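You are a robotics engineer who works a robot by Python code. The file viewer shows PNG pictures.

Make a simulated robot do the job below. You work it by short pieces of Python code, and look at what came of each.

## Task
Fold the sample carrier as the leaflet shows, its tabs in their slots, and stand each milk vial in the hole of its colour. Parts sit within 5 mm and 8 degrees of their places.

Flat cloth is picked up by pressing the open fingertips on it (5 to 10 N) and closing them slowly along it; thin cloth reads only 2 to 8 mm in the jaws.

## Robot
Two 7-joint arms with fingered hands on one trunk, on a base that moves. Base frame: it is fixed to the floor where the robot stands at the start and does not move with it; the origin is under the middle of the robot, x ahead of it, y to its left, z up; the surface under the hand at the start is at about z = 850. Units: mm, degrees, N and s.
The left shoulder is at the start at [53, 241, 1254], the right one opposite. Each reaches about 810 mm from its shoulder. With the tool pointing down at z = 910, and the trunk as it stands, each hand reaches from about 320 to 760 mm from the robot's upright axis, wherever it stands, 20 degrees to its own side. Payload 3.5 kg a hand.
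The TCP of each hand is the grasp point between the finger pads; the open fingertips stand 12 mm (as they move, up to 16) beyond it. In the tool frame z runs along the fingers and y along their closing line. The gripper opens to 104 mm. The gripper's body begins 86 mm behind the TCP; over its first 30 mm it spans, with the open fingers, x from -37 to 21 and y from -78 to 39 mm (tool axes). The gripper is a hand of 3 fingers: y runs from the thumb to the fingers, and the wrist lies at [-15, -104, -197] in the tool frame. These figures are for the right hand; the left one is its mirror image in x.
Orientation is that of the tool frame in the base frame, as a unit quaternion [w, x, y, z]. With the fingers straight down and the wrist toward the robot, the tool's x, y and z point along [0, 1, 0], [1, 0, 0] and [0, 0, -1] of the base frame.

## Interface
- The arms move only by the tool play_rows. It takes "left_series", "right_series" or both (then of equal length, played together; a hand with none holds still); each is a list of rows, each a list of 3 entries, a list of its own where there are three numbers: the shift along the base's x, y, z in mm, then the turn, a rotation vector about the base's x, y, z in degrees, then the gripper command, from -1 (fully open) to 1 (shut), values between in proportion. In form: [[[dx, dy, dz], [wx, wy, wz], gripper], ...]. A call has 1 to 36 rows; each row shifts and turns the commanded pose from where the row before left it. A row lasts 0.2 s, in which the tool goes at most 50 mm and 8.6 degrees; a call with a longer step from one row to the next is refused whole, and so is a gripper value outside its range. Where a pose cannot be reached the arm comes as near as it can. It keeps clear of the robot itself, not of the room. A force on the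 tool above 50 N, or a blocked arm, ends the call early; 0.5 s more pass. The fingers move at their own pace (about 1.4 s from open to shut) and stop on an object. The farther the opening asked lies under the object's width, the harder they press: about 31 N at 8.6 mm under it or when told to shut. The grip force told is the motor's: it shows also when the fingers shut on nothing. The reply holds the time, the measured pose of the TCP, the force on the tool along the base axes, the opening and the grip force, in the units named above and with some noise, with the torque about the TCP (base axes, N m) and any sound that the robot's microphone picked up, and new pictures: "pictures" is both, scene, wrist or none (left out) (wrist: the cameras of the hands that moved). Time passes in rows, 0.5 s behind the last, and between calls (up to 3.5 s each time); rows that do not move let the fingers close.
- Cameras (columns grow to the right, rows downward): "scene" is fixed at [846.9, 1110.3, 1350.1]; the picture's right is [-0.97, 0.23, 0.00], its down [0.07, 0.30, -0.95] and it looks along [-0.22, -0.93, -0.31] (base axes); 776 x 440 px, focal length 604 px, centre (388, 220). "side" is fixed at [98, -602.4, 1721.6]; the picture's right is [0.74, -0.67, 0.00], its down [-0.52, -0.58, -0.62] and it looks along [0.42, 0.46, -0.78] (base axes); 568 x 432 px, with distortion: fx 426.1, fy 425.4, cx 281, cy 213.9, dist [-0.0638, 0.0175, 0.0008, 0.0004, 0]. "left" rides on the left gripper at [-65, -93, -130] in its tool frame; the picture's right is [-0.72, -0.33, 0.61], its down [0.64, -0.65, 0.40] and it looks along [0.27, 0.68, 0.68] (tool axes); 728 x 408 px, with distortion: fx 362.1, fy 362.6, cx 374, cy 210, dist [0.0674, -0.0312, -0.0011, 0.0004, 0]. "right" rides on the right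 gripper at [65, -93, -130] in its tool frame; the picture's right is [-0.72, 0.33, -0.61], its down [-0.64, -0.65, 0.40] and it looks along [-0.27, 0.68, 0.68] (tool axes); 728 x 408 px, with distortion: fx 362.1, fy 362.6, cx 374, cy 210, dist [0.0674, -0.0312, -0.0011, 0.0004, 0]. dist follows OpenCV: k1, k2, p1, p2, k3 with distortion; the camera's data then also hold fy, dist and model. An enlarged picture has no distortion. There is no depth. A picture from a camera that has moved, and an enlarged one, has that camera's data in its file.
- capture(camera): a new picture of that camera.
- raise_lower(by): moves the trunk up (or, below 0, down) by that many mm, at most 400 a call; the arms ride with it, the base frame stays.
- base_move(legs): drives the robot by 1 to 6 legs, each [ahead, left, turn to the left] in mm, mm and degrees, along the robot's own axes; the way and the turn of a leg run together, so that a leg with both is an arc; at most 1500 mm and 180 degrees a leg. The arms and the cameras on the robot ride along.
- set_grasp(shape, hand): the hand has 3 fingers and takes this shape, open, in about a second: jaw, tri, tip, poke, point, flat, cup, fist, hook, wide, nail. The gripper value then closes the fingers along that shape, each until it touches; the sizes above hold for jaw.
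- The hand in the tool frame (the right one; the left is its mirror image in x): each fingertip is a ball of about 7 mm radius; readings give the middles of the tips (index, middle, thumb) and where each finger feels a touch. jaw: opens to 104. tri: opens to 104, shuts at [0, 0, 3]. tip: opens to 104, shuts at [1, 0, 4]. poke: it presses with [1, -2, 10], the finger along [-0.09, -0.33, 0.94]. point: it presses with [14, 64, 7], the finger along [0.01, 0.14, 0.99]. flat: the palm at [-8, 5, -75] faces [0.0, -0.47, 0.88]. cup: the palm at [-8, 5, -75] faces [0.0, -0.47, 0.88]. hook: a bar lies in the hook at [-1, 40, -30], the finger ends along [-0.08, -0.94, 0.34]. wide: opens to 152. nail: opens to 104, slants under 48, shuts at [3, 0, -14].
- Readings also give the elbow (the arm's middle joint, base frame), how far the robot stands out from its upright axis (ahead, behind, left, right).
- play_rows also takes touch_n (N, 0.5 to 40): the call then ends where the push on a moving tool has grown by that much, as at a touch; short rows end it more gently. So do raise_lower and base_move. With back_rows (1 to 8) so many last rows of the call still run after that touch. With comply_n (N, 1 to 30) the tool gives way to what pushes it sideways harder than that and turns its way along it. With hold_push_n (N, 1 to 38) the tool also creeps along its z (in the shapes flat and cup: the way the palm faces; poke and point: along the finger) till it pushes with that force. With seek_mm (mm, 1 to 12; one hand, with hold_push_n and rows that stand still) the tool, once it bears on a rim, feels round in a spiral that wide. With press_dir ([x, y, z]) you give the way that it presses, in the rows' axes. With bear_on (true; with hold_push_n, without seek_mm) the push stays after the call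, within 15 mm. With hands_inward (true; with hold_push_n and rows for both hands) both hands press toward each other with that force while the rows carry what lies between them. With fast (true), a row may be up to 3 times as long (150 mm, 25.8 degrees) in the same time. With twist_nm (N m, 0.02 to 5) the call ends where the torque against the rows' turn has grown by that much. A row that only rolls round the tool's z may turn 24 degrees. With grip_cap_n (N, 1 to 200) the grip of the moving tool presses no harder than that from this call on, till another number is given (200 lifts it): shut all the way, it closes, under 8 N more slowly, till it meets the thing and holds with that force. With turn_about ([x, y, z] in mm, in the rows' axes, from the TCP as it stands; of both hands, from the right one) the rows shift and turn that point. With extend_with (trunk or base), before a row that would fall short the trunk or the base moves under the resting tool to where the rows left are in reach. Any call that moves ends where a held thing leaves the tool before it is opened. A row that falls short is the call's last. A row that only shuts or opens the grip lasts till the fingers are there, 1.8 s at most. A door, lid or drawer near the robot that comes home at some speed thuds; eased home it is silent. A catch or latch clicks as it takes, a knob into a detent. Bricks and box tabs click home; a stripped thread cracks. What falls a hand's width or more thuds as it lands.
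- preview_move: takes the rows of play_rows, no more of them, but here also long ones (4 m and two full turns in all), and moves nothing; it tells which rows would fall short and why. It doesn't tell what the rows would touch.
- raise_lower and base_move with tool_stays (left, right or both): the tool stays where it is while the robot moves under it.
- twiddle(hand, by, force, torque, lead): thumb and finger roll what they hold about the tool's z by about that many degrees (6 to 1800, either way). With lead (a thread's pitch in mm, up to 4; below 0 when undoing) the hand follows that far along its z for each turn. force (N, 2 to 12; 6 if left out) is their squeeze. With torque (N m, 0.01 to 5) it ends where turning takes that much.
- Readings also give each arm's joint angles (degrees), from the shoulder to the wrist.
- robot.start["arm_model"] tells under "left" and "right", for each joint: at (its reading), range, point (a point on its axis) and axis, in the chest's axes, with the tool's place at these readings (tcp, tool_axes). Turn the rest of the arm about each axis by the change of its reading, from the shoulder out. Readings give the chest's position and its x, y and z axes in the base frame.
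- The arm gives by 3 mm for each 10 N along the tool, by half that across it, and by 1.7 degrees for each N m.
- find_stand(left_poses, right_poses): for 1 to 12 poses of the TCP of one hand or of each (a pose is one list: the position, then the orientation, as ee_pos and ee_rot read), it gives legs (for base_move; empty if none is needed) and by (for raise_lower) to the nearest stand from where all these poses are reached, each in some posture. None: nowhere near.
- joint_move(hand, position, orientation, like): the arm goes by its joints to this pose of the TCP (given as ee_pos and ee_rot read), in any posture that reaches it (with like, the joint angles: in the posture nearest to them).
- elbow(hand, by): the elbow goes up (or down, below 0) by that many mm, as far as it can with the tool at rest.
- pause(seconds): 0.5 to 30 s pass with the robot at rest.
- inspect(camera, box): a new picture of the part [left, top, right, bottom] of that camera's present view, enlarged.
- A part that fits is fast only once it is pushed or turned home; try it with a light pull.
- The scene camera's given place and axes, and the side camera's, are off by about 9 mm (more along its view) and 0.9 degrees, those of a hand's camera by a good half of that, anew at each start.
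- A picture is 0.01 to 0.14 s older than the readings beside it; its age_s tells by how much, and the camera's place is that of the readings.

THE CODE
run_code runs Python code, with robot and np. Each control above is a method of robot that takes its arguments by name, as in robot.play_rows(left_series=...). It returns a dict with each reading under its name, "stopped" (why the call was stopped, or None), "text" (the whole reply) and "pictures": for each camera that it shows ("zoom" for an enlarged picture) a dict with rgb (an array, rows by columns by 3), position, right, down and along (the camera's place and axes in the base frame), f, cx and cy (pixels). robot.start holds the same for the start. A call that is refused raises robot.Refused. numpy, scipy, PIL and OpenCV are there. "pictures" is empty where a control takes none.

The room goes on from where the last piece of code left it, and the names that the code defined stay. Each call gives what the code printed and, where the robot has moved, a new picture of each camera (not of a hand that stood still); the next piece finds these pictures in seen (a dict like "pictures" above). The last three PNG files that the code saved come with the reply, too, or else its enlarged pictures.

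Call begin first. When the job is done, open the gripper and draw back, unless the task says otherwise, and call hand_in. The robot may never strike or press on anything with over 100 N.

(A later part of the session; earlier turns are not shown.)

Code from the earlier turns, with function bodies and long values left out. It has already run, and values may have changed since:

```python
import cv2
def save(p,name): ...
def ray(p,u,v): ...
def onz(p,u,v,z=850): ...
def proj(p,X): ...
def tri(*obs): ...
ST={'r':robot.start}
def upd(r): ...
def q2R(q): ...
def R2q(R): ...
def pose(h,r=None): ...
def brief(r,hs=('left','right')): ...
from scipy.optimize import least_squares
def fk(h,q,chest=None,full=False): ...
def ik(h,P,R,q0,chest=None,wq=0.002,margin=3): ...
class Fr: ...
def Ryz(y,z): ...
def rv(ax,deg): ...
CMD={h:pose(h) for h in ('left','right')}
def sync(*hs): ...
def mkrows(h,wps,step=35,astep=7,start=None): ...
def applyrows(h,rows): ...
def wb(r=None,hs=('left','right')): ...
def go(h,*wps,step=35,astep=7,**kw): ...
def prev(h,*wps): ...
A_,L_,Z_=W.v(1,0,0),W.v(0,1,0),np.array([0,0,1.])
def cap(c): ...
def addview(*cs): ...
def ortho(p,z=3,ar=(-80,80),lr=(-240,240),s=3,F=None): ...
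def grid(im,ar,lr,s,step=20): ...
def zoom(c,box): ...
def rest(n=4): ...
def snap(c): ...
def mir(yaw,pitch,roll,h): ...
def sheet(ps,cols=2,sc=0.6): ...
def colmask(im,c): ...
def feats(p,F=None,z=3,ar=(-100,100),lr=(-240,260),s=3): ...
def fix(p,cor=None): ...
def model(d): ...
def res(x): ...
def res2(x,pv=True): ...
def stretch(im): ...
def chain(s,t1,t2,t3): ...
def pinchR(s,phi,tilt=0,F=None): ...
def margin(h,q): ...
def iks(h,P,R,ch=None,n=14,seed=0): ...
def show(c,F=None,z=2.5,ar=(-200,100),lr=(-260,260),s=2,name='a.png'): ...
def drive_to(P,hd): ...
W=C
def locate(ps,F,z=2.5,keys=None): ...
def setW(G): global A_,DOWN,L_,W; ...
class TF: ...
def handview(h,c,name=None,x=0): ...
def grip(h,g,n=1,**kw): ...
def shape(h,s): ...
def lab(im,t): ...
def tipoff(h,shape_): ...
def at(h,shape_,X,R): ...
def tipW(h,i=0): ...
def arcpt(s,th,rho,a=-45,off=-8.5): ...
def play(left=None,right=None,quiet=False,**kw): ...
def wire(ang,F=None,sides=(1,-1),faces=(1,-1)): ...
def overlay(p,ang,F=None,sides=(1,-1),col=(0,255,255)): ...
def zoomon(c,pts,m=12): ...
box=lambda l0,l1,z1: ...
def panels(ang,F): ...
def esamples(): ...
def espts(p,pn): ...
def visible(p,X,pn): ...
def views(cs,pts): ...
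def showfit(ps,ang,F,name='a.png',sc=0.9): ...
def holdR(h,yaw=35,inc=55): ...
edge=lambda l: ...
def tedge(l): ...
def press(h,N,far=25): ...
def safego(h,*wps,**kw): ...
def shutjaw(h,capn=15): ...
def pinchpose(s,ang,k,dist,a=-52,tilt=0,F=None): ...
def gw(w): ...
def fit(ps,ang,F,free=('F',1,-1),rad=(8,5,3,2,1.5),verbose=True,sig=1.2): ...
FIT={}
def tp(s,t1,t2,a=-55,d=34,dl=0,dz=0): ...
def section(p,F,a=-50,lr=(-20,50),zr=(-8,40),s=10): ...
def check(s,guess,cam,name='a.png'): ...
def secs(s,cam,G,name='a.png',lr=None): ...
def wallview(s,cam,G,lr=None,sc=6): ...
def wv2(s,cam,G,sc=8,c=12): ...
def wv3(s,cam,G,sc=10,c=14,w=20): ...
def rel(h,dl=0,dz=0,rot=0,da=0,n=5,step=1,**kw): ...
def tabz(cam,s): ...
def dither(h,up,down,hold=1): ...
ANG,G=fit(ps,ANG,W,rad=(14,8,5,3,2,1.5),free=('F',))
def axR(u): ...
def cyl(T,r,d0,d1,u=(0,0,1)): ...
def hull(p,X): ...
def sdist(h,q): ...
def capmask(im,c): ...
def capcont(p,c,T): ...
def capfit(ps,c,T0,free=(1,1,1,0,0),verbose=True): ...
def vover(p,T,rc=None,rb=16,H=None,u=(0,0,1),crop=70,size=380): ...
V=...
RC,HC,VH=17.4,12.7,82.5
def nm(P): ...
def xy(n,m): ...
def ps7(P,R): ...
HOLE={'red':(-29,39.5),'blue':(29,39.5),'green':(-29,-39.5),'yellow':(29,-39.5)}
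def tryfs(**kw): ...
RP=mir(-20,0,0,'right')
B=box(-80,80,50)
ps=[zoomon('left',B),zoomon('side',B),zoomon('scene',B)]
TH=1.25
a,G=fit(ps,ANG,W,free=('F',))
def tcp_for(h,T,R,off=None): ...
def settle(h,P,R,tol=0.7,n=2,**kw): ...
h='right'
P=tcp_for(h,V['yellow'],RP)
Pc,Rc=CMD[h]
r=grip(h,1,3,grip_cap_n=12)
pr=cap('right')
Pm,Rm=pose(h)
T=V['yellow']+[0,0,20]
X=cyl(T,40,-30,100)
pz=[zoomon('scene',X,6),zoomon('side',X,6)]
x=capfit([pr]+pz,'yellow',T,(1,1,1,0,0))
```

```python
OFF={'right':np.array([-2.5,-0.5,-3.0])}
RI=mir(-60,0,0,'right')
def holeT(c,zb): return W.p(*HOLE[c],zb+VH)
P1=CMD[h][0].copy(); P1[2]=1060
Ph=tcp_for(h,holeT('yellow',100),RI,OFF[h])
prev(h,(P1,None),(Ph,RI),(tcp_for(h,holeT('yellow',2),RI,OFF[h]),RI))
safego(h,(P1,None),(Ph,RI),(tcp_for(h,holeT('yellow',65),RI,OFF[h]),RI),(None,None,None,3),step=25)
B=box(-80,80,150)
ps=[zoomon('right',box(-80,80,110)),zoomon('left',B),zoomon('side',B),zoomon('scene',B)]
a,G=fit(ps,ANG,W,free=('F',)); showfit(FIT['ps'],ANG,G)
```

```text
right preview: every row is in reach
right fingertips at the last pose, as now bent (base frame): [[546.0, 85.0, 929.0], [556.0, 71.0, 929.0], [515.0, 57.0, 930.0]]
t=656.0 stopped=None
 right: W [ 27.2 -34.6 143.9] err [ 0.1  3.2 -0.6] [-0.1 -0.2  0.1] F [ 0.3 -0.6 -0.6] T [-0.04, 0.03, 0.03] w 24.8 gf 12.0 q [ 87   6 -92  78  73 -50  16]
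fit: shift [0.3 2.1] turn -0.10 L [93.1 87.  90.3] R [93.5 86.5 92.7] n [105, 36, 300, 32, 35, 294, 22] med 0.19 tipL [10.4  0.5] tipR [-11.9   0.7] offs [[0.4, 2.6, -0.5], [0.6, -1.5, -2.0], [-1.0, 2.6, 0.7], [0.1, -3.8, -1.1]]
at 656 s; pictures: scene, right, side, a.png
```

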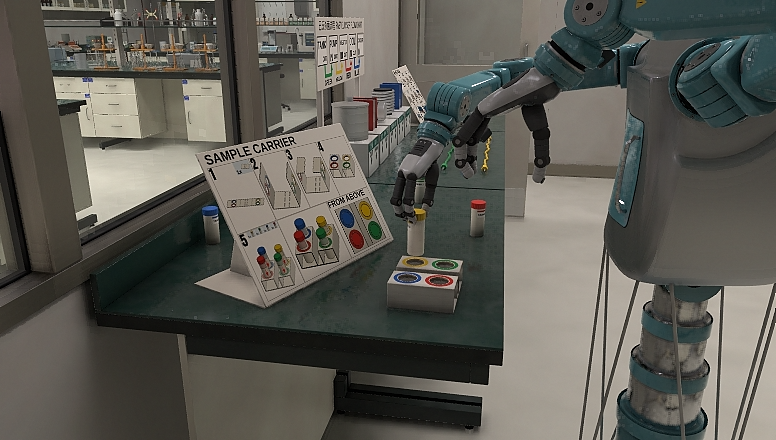

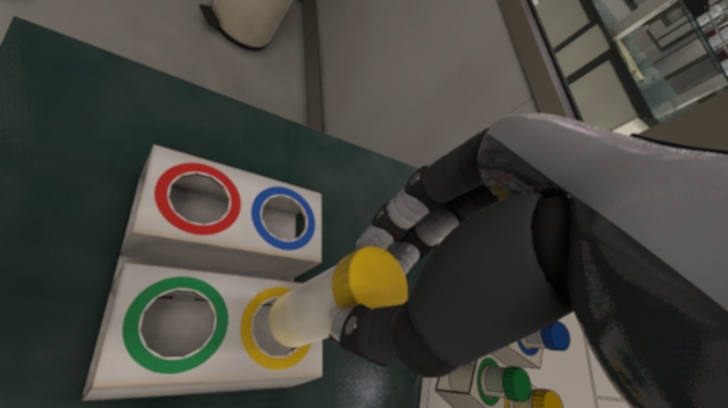

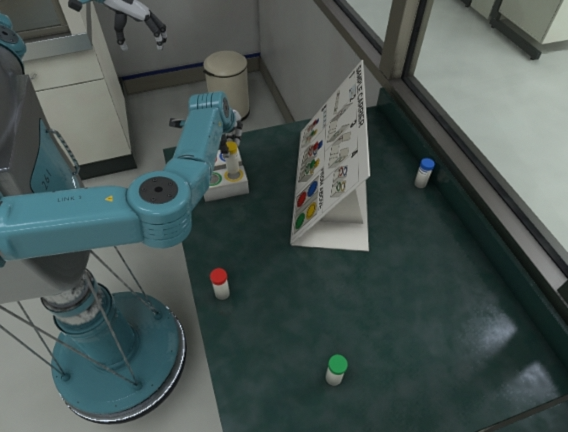

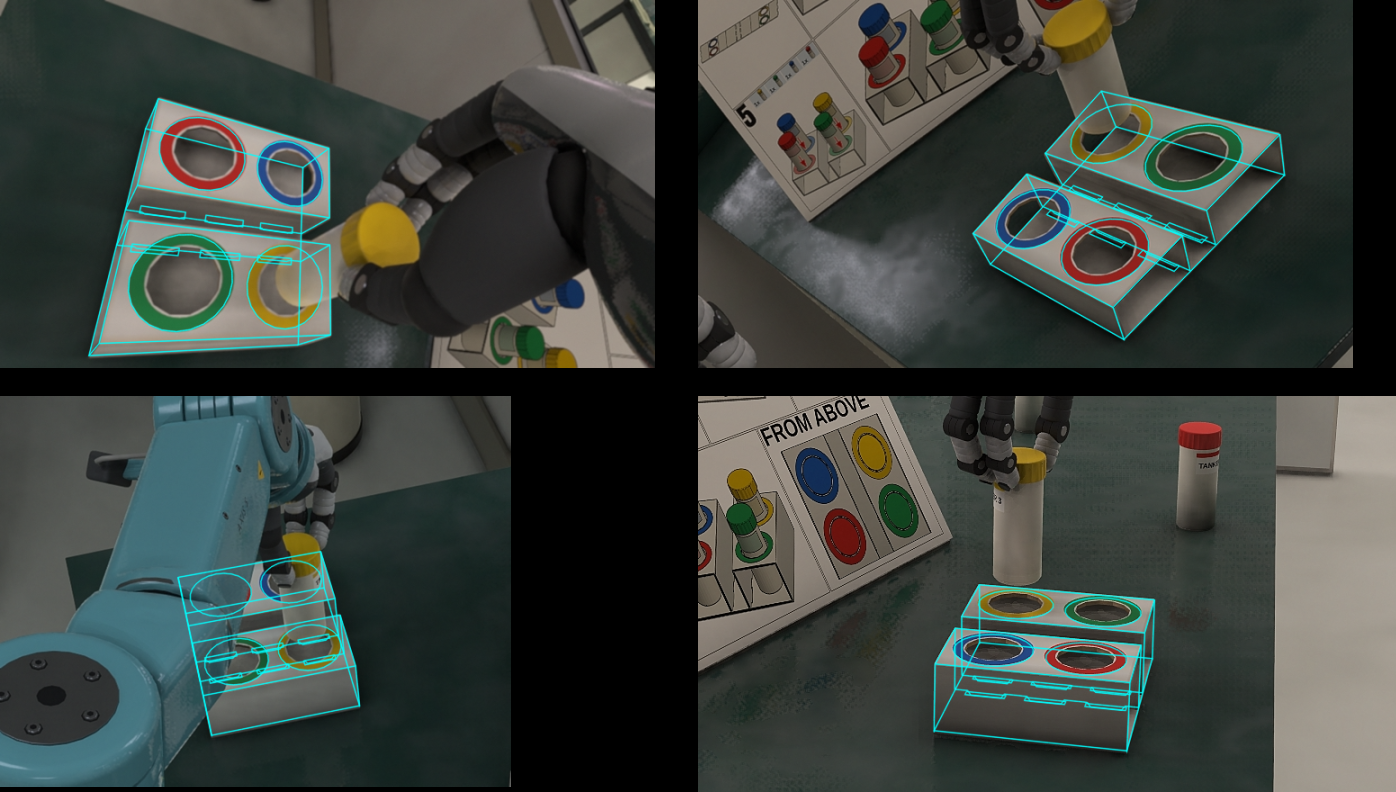

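```python
RB=16.
def holec(c,F,ang=None):
    pn=panels(ang or ANG,F); s=1 if c in('red','blue') else -1
    O,ea,ed,n,Ln,_=[q for q in pn if q[5]==('top',s)][0]
    return O+ea*(29.05 if c in('blue','yellow') else -29.05)+ed*28.9+Z_*TH
def vsil(p,T,u):
    """silhouette sample points (3D) + part id"""
    M=axR(u); u=M[:,2]; out=[]; o=p['position']
    for r,d0,d1,n,pid in ((RB,HC+8,VH-2,22,0),(RC,1,HC-1,4,1)):
        v=o-T; v=v-u*(v@u); D=np.linalg.norm(v); e1=v/D; e2=np.cross(u,e1); al=np.arccos(r/D)
        for s in (1,-1):
            nn=np.cos(al)*e1+s*np.sin(al)*e2
            for d in np.linspace(d0,d1,n): out.append(np.r_[T-d*u+r*nn,u,nn,pid])
        if pid==0:
            for t in np.linspace(-al,al,24)[1:-1]:
                nn=np.cos(t)*e1+np.sin(t)*e2; out.append(np.r_[T-VH*u+r*nn,np.cross(u,nn),nn-u,2])
        else:
            for t in np.linspace(al,2*np.pi-al,20)[1:-1]:
                nn=np.cos(t)*e1+np.sin(t)*e2; out.append(np.r_[T+r*nn,np.cross(u,nn),nn+u,3])
            for t in np.linspace(-al,al,16)[1:-1]:
                nn=np.cos(t)*e1+np.sin(t)*e2; out.append(np.r_[T-HC*u+r*nn,np.cross(u,nn),nn-u,4])
    return np.array(out)
def vfit(ps,c,T0,F=None,rad=(5,3,2,1.2),verbose=True,u0=(0,0)):
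    ps=[fix(p) for p in ps]; x=np.r_[T0,u0].astype(float); pn=panels(ANG,F) if F else None
    U=lambda x:np.array([x[3]/80,x[4]/80,1])/np.linalg.norm([x[3]/80,x[4]/80,1])
    ims=[cv2.GaussianBlur(p['rgb'].astype(np.float32),(0,0),0.8) for p in ps]; cms=[cv2.GaussianBlur(capmask(p['rgb'],c).astype(np.float32),(0,0),1) for p in ps]
    for rd in rad:
        obs=[]
        for p,im,cm in zip(ps,ims,cms):
            S=vsil(p,x[:3],U(x)); X=S[:,:3]; uv=proj(p,X); t=proj(p,X+S[:,3:6])-uv; n=np.stack([-t[:,1],t[:,0]],1); n/=np.linalg.norm(n,axis=1)[:,None]+1e-9
            n*=np.sign(((proj(p,X+S[:,6:9])-uv)*n).sum(1))[:,None]; sc=p['f']/((X-p['position'])@p['along']); H,Wd=im.shape[:2]
            ok=(uv[:,0]>3)&(uv[:,0]<Wd-3)&(uv[:,1]>3)&(uv[:,1]<H-3)
            if F: ok&=X[:,2]>F.o[2]+49.5
            s_=np.linspace(-1,1,41)[None,:]*np.maximum(rd*sc,2.5)[:,None]
            def smp(im,o):
                q=uv[:,None,:]+(s_+o)[:,:,None]*n[:,None,:]-0.5
                return cv2.remap(im,q[...,0].astype(np.float32),q[...,1].astype(np.float32),cv2.INTER_LINEAR,borderMode=cv2.BORDER_REPLICATE)
            a,b=smp(im,-1.),smp(im,1.); g=np.linalg.norm(a-b,axis=2)/(0.5*(a+b).mean(2)+20)
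            sat=(a.max(-1)-a.min(-1))/(a.max(-1)+10); white=np.clip((0.45-sat)*8,0,1)*np.clip((a.mean(2)-35)/25,0,1)*(a[...,0]>a[...,2]-5)
            iscap=np.isin(S[:,9],(1,3,4))[:,None]
            sco=np.where(iscap,g*smp(cm,-2.)*(1-smp(cm,2.5)),g*white)*np.exp(-0.5*np.linspace(-1,1,41)**2)[None,:]
            k=sco.argmax(1); ok&=(sco.max(1)>0.09)&(k>0)&(k<40)
            obs.append((p,ok,uv+n*s_[np.arange(len(k)),k][:,None],n,sc))
        def rs(xx,sp=False):
            o=[(((proj(p,vsil(p,xx[:3],U(xx))[:,:3])-q)*n).sum(1)/sc)[ok] for p,ok,q,n,sc in obs]
            return o if sp else np.concatenate(o+[0.05*xx[3:],0.02*(xx[:3]-T0)])
        s=least_squares(lambda d:rs(x+100*(d-1)),np.ones(5),loss='cauchy',f_scale=max(0.3,rd/5),diff_step=1e-3,max_nfev=20); x=x+100*(s.x-1)
    T,u=x[:3],U(x)
    if verbose:
        Fq=F or W; s=f"{c}: top {Fq.inv(T)} bottom {Fq.inv(T-VH*u)} tilt(a,l) {np.degrees(Fq.iv(u*1000)[:2]/1000).round(1)} n {[int(o[1].sum()) for o in obs]} med {[round(float(np.median(abs(e))),2) if len(e) else None for e in rs(x,True)]}"
        if F: hc=holec(c,F); s+=f" | hole {F.inv(hc)} axis-hole {F.iv(T-u*(T[2]-hc[2])/u[2]-hc)}"
        print(s)
    return T,u
def look_v(h,c,cams=None,show=True):
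    global G
    Pm,Rm=pose(h); T0=Pm+Rm@OFF[h]; zt=T0[2]-851.5+5
    ps=[zoomon(k,box(-75,75,min(zt,110) if k==h else zt),8) for k in (cams or ('right','left','side','scene'))]
    a,G=fit(ps,ANG,G,free=('F',),verbose=False,rad=(6,3,2,1.5)); print('carrier',W.inv(G.o),'turn %.2f'%(G.hd-W.hd))
    T,u=vfit(FIT['ps'],c,T0+np.mean([q['position']-fix(p)['position'] for p,q in zip(ps,FIT['ps']) if p['cam']==h] or [0],0),G)
    if show: save(sheet([vover(p,T,u=u,crop=62) for p in FIT['ps']],4,1),'b.png')
    return T,u
T,u=look_v('right','yellow')
```

```text
carrier [0.2 2.1 0. ] turn -0.10
yellow: top [ 27.9 -37.2 149.8] bottom [ 28.2 -37.8  67.3] tilt(a,l) [-0.2  0.4] n [84, 90, 83, 88] med [0.18, 0.19, 0.32, 0.27] | hole [ 29.1 -38.3  47.4] axis-hole [-0.8  0.4  0. ]
at 656 s; pictures: b.png
```

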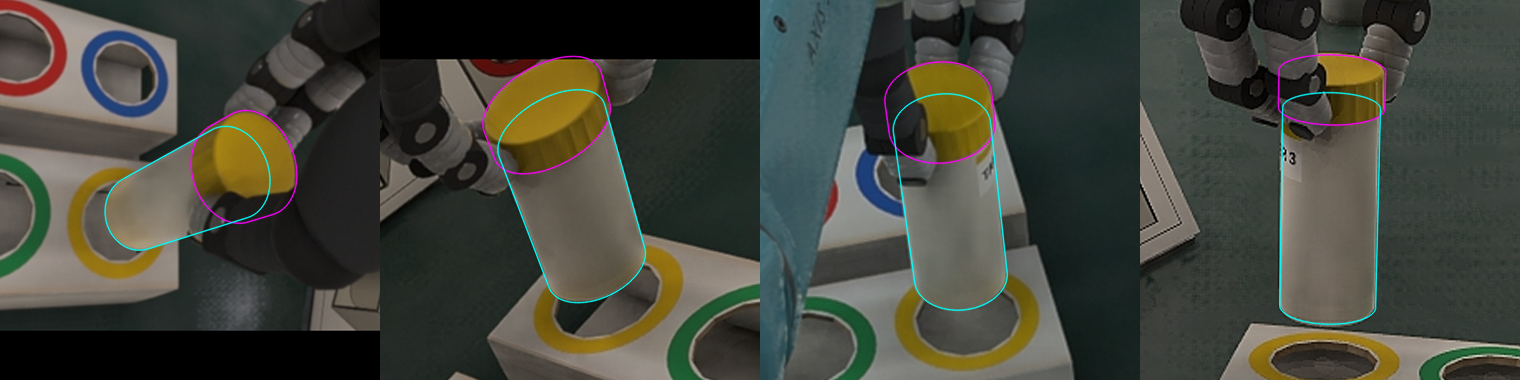

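```python
def aim(h,c,T,u,zb,out=0.5,gain=1.0,**kw):
    hc=holec(c,G); s=1 if c in('red','blue') else -1
    e=hc+s*out*G.v(0,1,0)-(T-u*(T[2]-hc[2])/u[2]); e[2]=0
    dz=G.o[2]+zb-(T-VH*u)[2]
    return go(h,(CMD[h][0]+gain*e+[0,0,dz],None),(None,None,None,3),**kw)
aim(h,'yellow',T,u,52,step=4,touch_n=2.5)
T,u=look_v('right','yellow')
```

```text
t=657.6 stopped=None
 right: W [ 27.8 -37.6 130. ] err [-0.1  1.2  0.8] [ 0.1 -0.3  0.1] F [-0.6  0.3  0. ] T [0.04, 0.04, 0.01] w 24.7 gf 11.9 q [ 86   6 -92  77  72 -49  15]
carrier [0.5 2.6 0. ] turn -0.08
yellow: top [ 28.2 -38.6 134.5] bottom [ 28.5 -39.3  52. ] tilt(a,l) [-0.3  0.5] n [81, 95, 85, 84] med [0.26, 0.22, 0.31, 0.29] | hole [ 29.1 -38.3  47.4] axis-hole [-0.5 -1.   0. ]
at 658 s; pictures: scene, right, side, b.png
```

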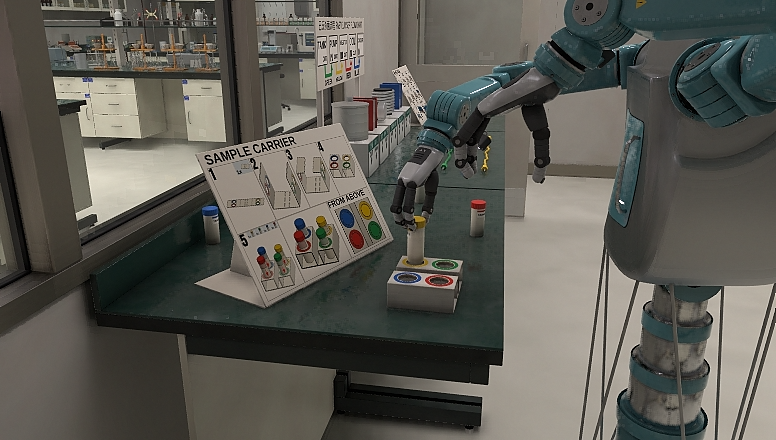

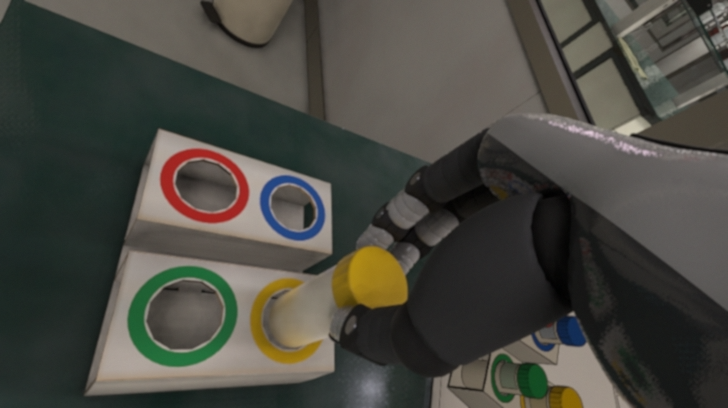

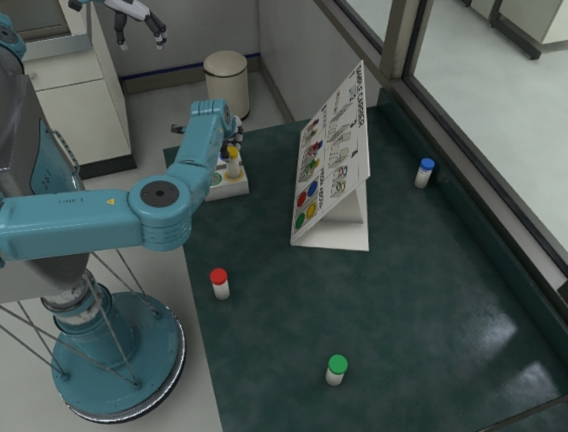

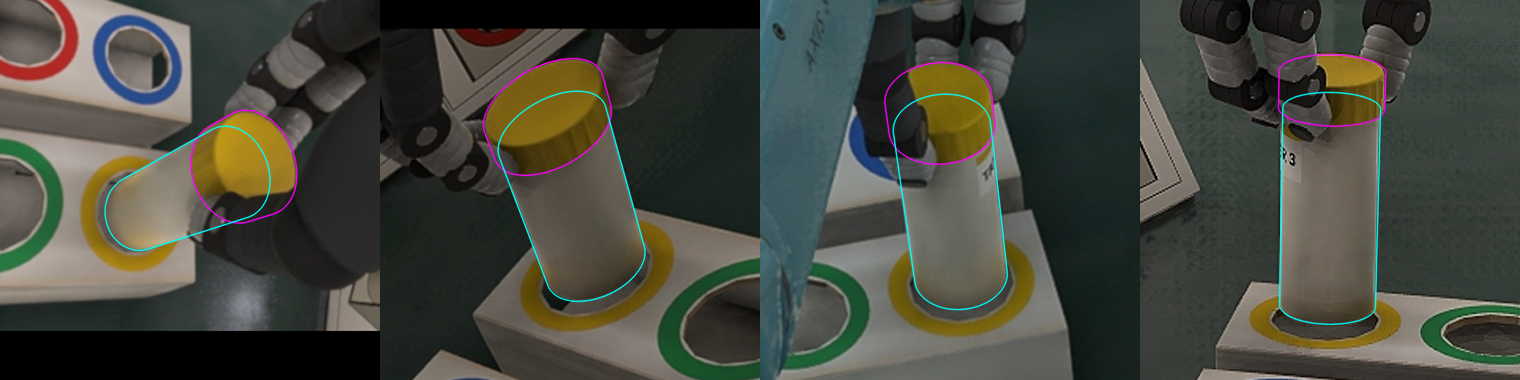

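```python
r=aim(h,'yellow',T,u,36,out=0.3,step=2,touch_n=2)
if not r['stopped']:
    r=go(h,(CMD[h][0]-[0,0,26],None),(None,None,None,3),step=3,touch_n=2)
T,u=look_v('right','yellow')
```

```text
t=660.2 stopped=None
 right: W [ 26.8 -36.1 112.4] err [-1.6  2.  -0.8] [-0.1 -0.3 -0.1] F [-0.3 -0.3 -0.8] T [0.02, -0.01, 0.01] w 24.7 gf 11.7 q [ 84   6 -93  76  71 -47  14]
t=662.8 stopped=None
 right: W [ 28.5 -35.9  87.3] err [0.1 2.2 0.1] [-0.1 -0.3 -0. ] F [ 0.7 -0.  -0.5] T [-0.02, 0.04, 0.03] w 25.0 gf 12.0 q [ 82   5 -95  74  70 -44  14]
carrier [0.3 2.2 0. ] turn -0.06
yellow: top [ 29.9 -37.8  91.4] bottom [ 29.4 -38.8   8.9] tilt(a,l) [0.3 0.7] n [38, 48, 37, 37] med [0.17, 0.13, 0.27, 0.15] | hole [ 29.  -38.3  47.4] axis-hole [0.6 0.  0. ]
at 663 s; pictures: scene, right, side, b.png
```

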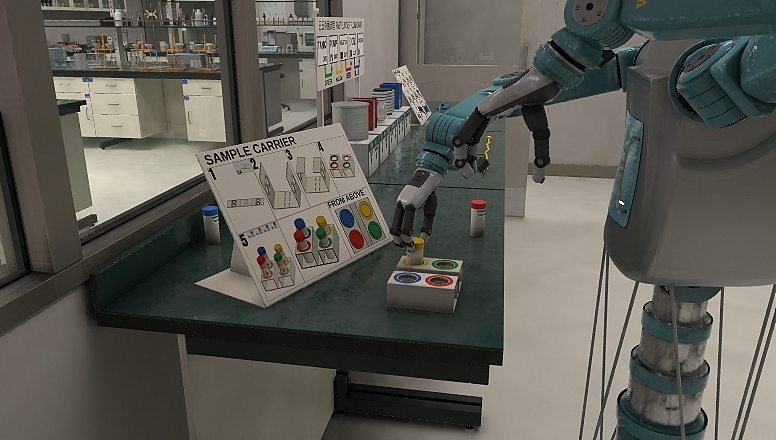

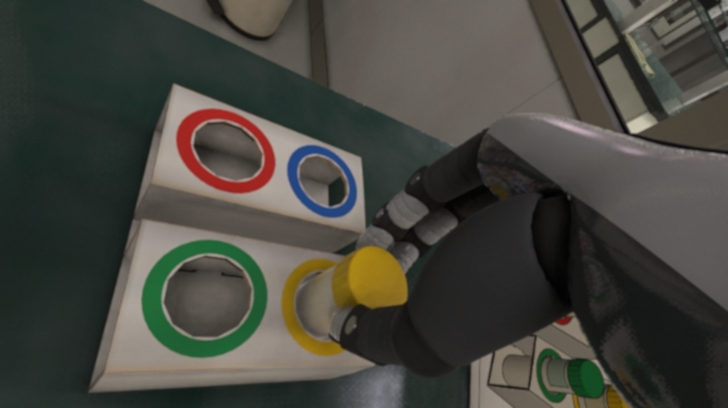

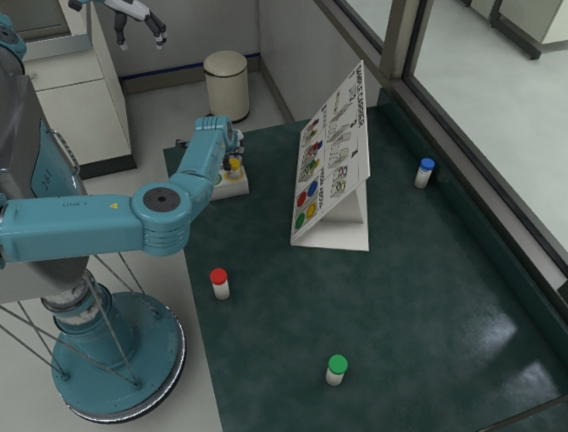

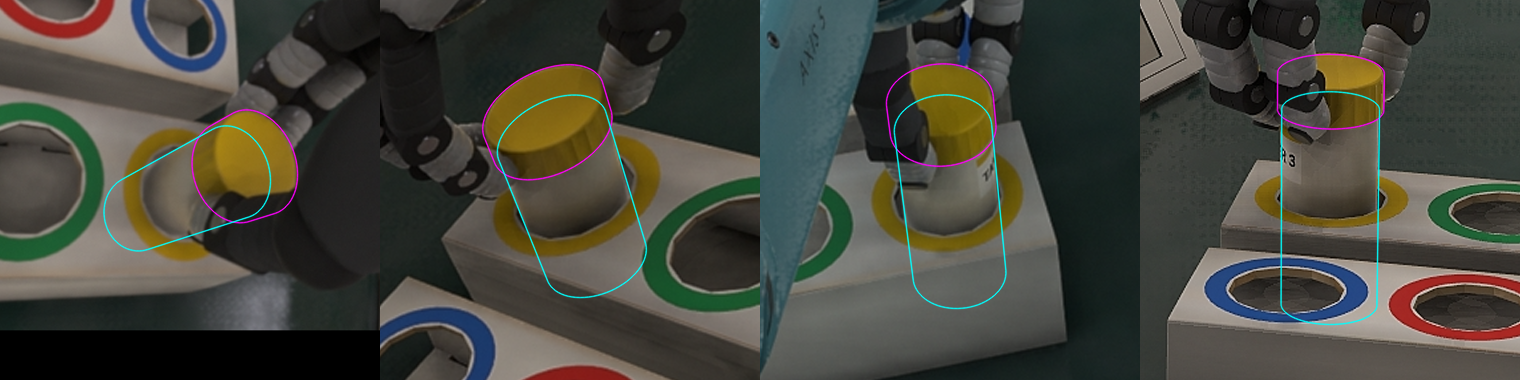

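```python
r=aim(h,'yellow',T,u,6.5,out=1.2,step=1.2,touch_n=2,quiet=True)
r=go(h,(CMD[h][0]-[0,0,7],None),step=0.8,touch_n=1.8)
r=go(h,(None,None,None,3)); print(r['right_mean force'])
T,u=look_v('right','yellow',show=False)
```

```text
>> ["stopped in row 7 (right hand): the force on the tool changed by as much as was asked; the commanded pose now lies on the row's line, as far along as the tool got"]
t=666.1 stopped=stopped in row 7 (right hand): the force on the tool changed by as much as was asked; the commanded pose now lies on the row's line, as far along as the tool got
 right: W [ 27.1 -36.5  82. ] err [0. 0. 0.] [0. 0. 0.] F [0.  0.  0.6] T [0.03, -0.01, -0.03] w 25.1 gf 11.6 q [ 81   5 -95  74  69 -44  14]
t=666.8 stopped=None
 right: W [ 27.  -36.4  82.1] err [-0.   0.1  0.1] [0. 0. 0.] F [-0.3 -0.5  0.3] T [0.01, 0.02, 0.02] w 25.1 gf 12.1 q [ 81   5 -95  74  69 -44  14]
[0.08, -0.15, 0.34]
carrier [0.2 2.9 0. ] turn -0.07
yellow: top [ 28.7 -39.6  86.6] bottom [ 28.6 -39.9   4.1] tilt(a,l) [0.1 0.2] n [32, 43, 29, 34] med [0.21, 0.15, 0.32, 0.11] | hole [ 29.1 -38.3  47.4] axis-hole [-0.4 -1.4  0. ]
at 667 s; pictures: scene, right, side, 981_zoom.png, 983_zoom.png, 985_zoom.png
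```

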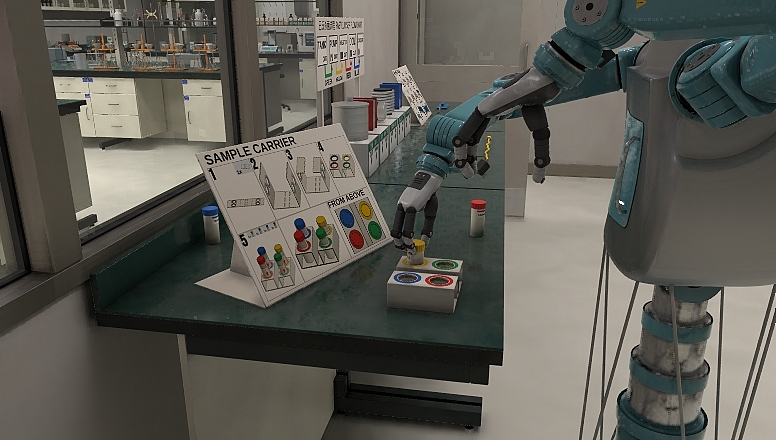

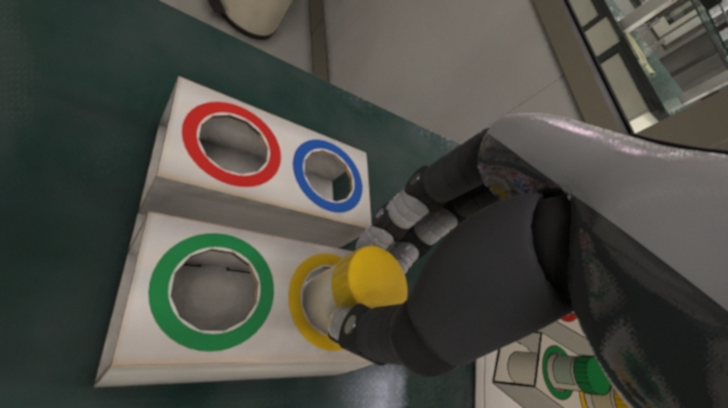

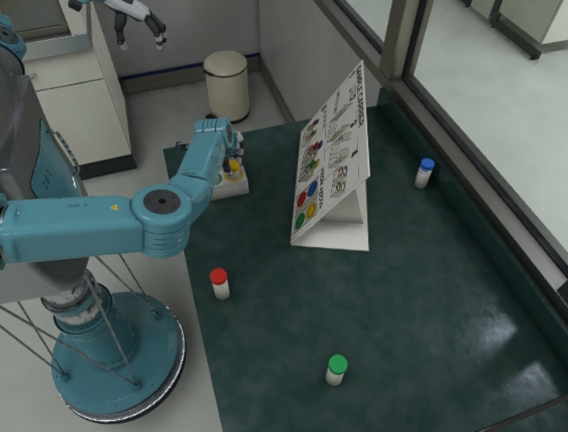

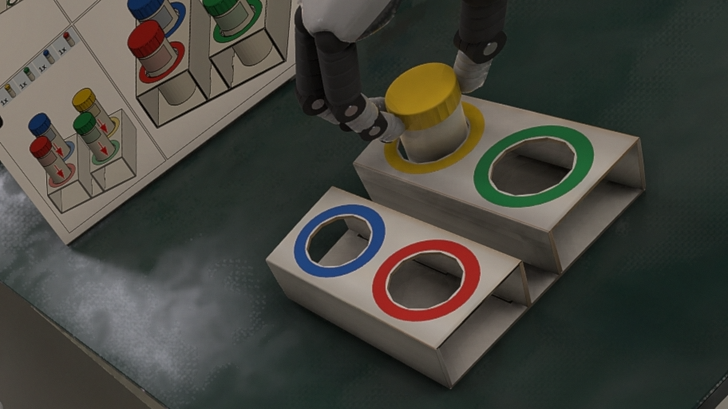

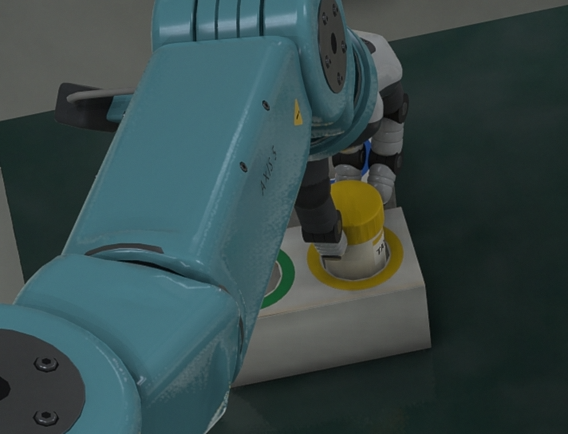

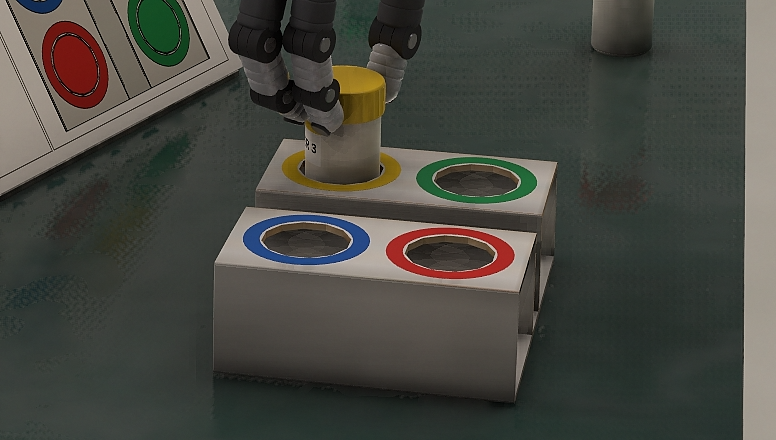

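```python
def release(h):
    grip(h,gw(34),3,quiet=True); grip(h,gw(54),3,quiet=True); print(ST['r'][h+'_fingertips'])
    go(h,(CMD[h][0]+[0,0,24],None),step=6,quiet=True); go(h,(CMD[h][0]+[0,0,70],None),(None,None,None,2),step=25)
release(h)
def check(cs,cams=('right','left','side','scene')):
    global G
    ps=[zoomon(k,box(-75,75,95),8) for k in cams]
    a,G=fit(ps,ANG,G,free=('F',),verbose=False,rad=(6,3,2,1.5)); print('carrier',W.inv(G.o),'turn %.2f'%(G.hd-W.hd))
    for c in cs: vfit(FIT['ps'],c,G.p(*HOLE[c],86),G)
    save(sheet(ps,2,0.9),'a.png')
check(['yellow'])
RG=mir(0,0,0,'right')
safego(h,(V['green']+[0,0,120],RG,gw(70)),(V['green']+[0,0,45],RG),(None,None,None,3))
def locate(h,c):
    pr=cap(h); x=capfit([pr],c,V[c],(1,1,0,0,0)); Pm,Rm=pose(h); print('cap top in tool',Rm.T@(x[:3]-Pm)); return x[:3]
Tg=locate(h,'green')
```

```text
[[6.5, 34.3, 3.2], [-11.3, 33.2, 3.8], [0.2, -34.9, 3.0]]
t=672.0 stopped=None
 right: W [ 27.3 -38.  174.6] err [ 0.2 -1.6 -1.4] [0. 0. 0.] F [-0.5  0.1  0. ] T [0.0, 0.0, -0.02] w 51.6 gf 0.1 q [ 90   7 -90  80  76 -53  16]
carrier [0.3 2.5 0. ] turn -0.08
yellow: top [ 28.9 -39.8  86.7] bottom [ 29.1 -40.4   4.2] tilt(a,l) [-0.1  0.4] n [43, 49, 50, 52] med [0.3, 0.15, 0.25, 0.17] | hole [ 29.  -38.3  47.4] axis-hole [-0.1 -1.7  0. ]
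t=676.7 stopped=None
 right: W [ 117.3 -601.5  124.8] err [ 0.6 -1.3 -2.7] [ 0.3  0.2 -0.1] F [ 0.4  0.2 -0.2] T [0.01, 0.0, 0.01] w 71.7 gf 0.1 q [ 84  61 -89  70  80 -43  13]
green top [ 362.7 -476.3  934. ] r 17.4 h 12.7 views ['right'] med [0.55]
cap top in tool [ 1.   0.9 42.3]
at 677 s; pictures: scene, right, side, a.png
```

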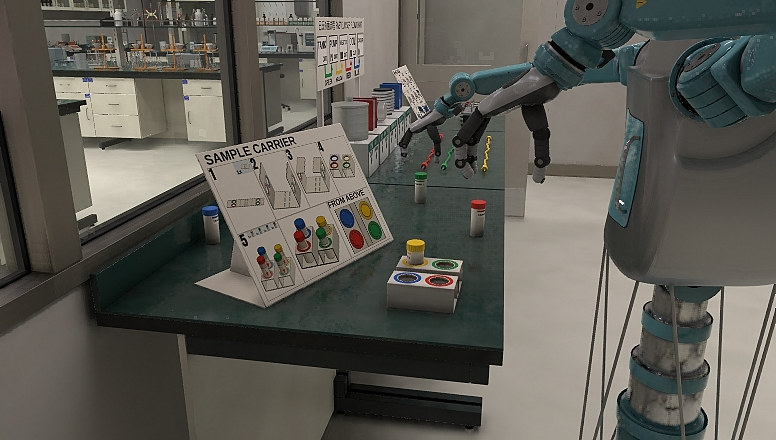

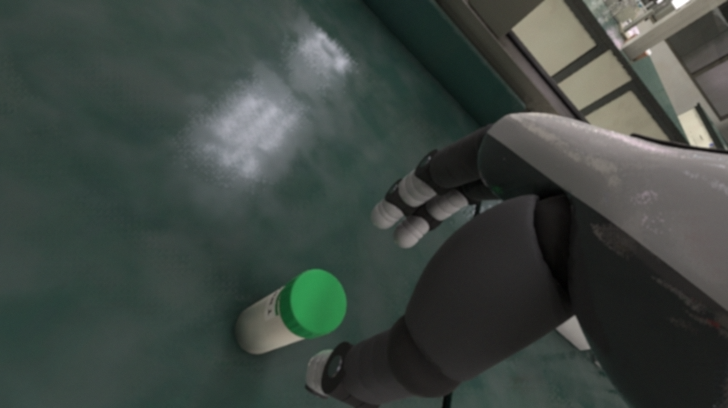

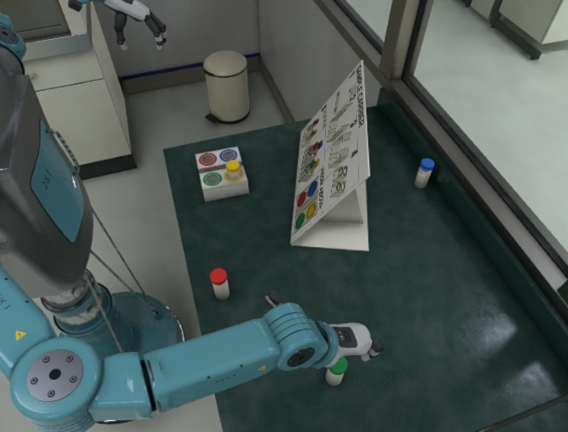

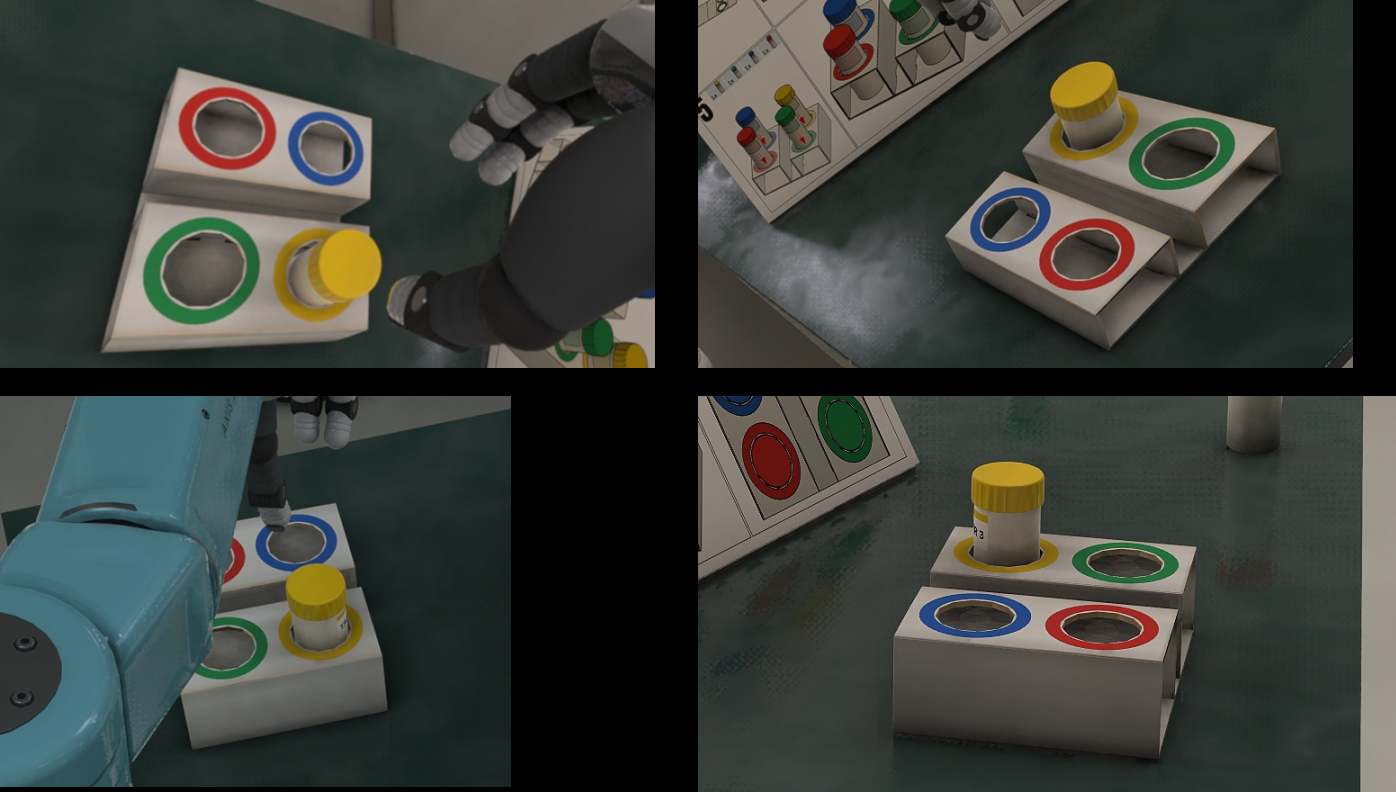

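```python
def descend(h,c,T,R):
    V[c]=np.array(T); P=tcp_for(h,T,R,[(-2 if h=='right' else 2),0,-3])
    go(h,(P+[0,0,25],R,gw(56)),(None,None,None,2),step=12,quiet=True)
    go(h,(P,R),(None,None,None,2),step=6,touch_n=3,quiet=True)
    settle(h,P,R); T=locate(h,c)
    P=tcp_for(h,T,R,[(-2 if h=='right' else 2),0,-3]); e=P-pose(h)[0]; print('residual',e)
    if np.linalg.norm(e)>6: raise RuntimeError('off')
    if np.linalg.norm(e)>1: go(h,(CMD[h][0]+0.8*e,None),(None,None,None,2),quiet=True)
def take(h):
    grip(h,gw(42),3,grip_cap_n=6,quiet=True)
    grip(h,1,6,grip_cap_n=6,quiet=True)
    r=grip(h,1,3,grip_cap_n=12); print(r[h+'_fingertips'],r.get(h+'_touch'))
    if not 21<r[h+'_gripper_width']<32: raise RuntimeError('grip')
    r=go(h,(CMD[h][0]+[0,0,20],None),(None,None,None,3),step=6); print(r[h+'_mean force'])
descend(h,'green',Tg,RG); take(h)
pr=cap('right'); Pm,Rm=pose(h); T=Pm+Rm@OFF[h]
X=cyl(T,40,-30,100); pz=[pr,zoomon('scene',X,6),zoomon('side',X,6)]
save(sheet([vover(p,T) for p in pz],3,1),'b.png')
```

```text
t=681.0 stopped=None
 right: W [ 118.  -598.2   80.1] err [ 0.4 -0.5 -0.4] [0.3 0.2 0. ] F [0.7 0.4 0.6] T [-0.0, 0.01, 0.05] w 55.3 gf 0.1 q [ 78  58 -89  67  80 -38  13]
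green top [ 362.9 -477.4  934. ] r 17.4 h 12.7 views ['right'] med [0.39]
cap top in tool [-2.8  0.7 -2.4]
residual [ 0.2 -1.1 -0.6]
t=685.6 stopped=None
 right: W [ 119.3 -598.6   80. ] err [ 1.1 -0.2 -0.1] [ 0.4  0.2 -0.1] F [-0.9  0.   0.3] T [-0.02, -0.02, 0.04] w 25.8 gf 8.1 q [ 78  58 -89  66  80 -38  12]
[[6.0, 19.4, 4.2], [-10.7, 17.5, 3.7], [-1.0, -22.9, 2.6]] [[4.5, 15.2, 3.6], [-8.4, 13.4, 4.5], [-0.1, -19.0, 2.8]]
t=687.1 stopped=None
 right: W [ 118.8 -600.4   98.9] err [ 0.6 -2.  -1.2] [ 0.4  0.2 -0.1] F [ 0.5  0.1 -0.4] T [-0.01, 0.02, 0.01] w 25.4 gf 12.4 q [ 80  60 -88  68  80 -40  13]
[-0.22, -0.34, -0.52]
at 687 s; pictures: scene, right, side, b.png
```

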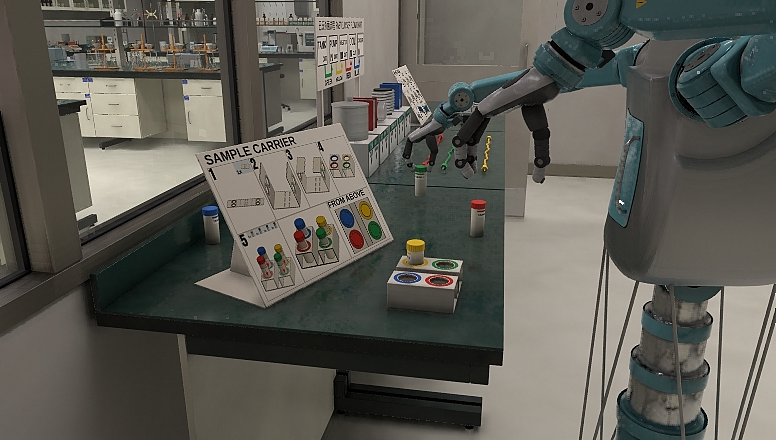

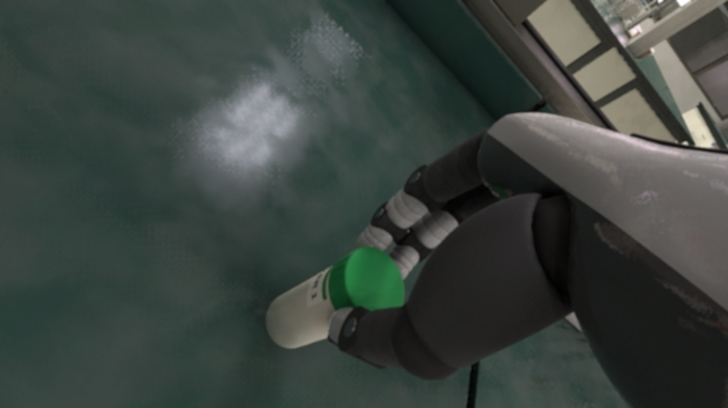

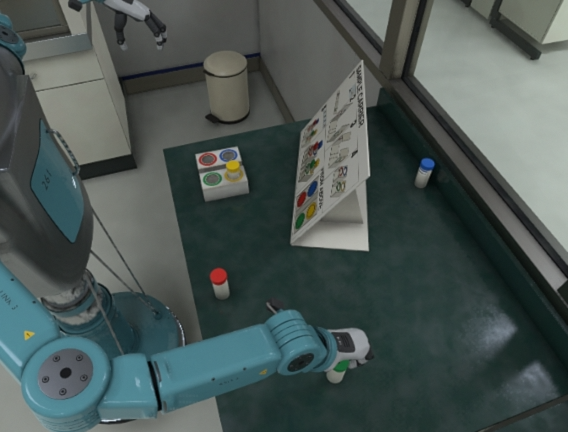

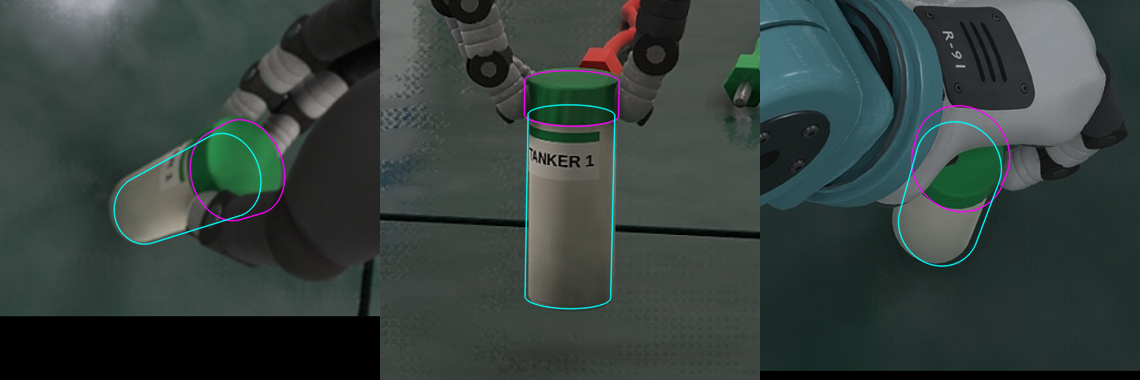

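```python
def holeT(c,zb): return G.p(*HOLE[c],zb+VH)
RI=mir(-68,0,0,'right')
P1=CMD[h][0].copy(); P1[2]=1060
safego(h,(P1,None),(tcp_for(h,holeT('green',120),RI,OFF[h]),RI),(tcp_for(h,holeT('green',65),RI,OFF[h]),RI),(None,None,None,3),step=25)
T,u=look_v('right','green')
```

```text
t=694.2 stopped=None
 right: W [-30.4 -36.1 143.2] err [ 0.4 -0.6 -1.3] [ 0.2  0.4 -0. ] F [ 0.3  0.1 -0.6] T [0.0, 0.01, -0.01] w 26.0 gf 12.2 q [ 87  10 -92  90  73 -50  16]
carrier [0.4 2.3 0. ] turn -0.13
green: top [-29.7 -37.8 147.8] bottom [-28.  -38.   65.3] tilt(a,l) [-1.2  0.1] n [81, 87, 68, 78] med [0.23, 0.14, 0.28, 0.25] | hole [-29.1 -38.3  47.4] axis-hole [1.4 0.3 0. ]
at 694 s; pictures: scene, right, side, b.png
```

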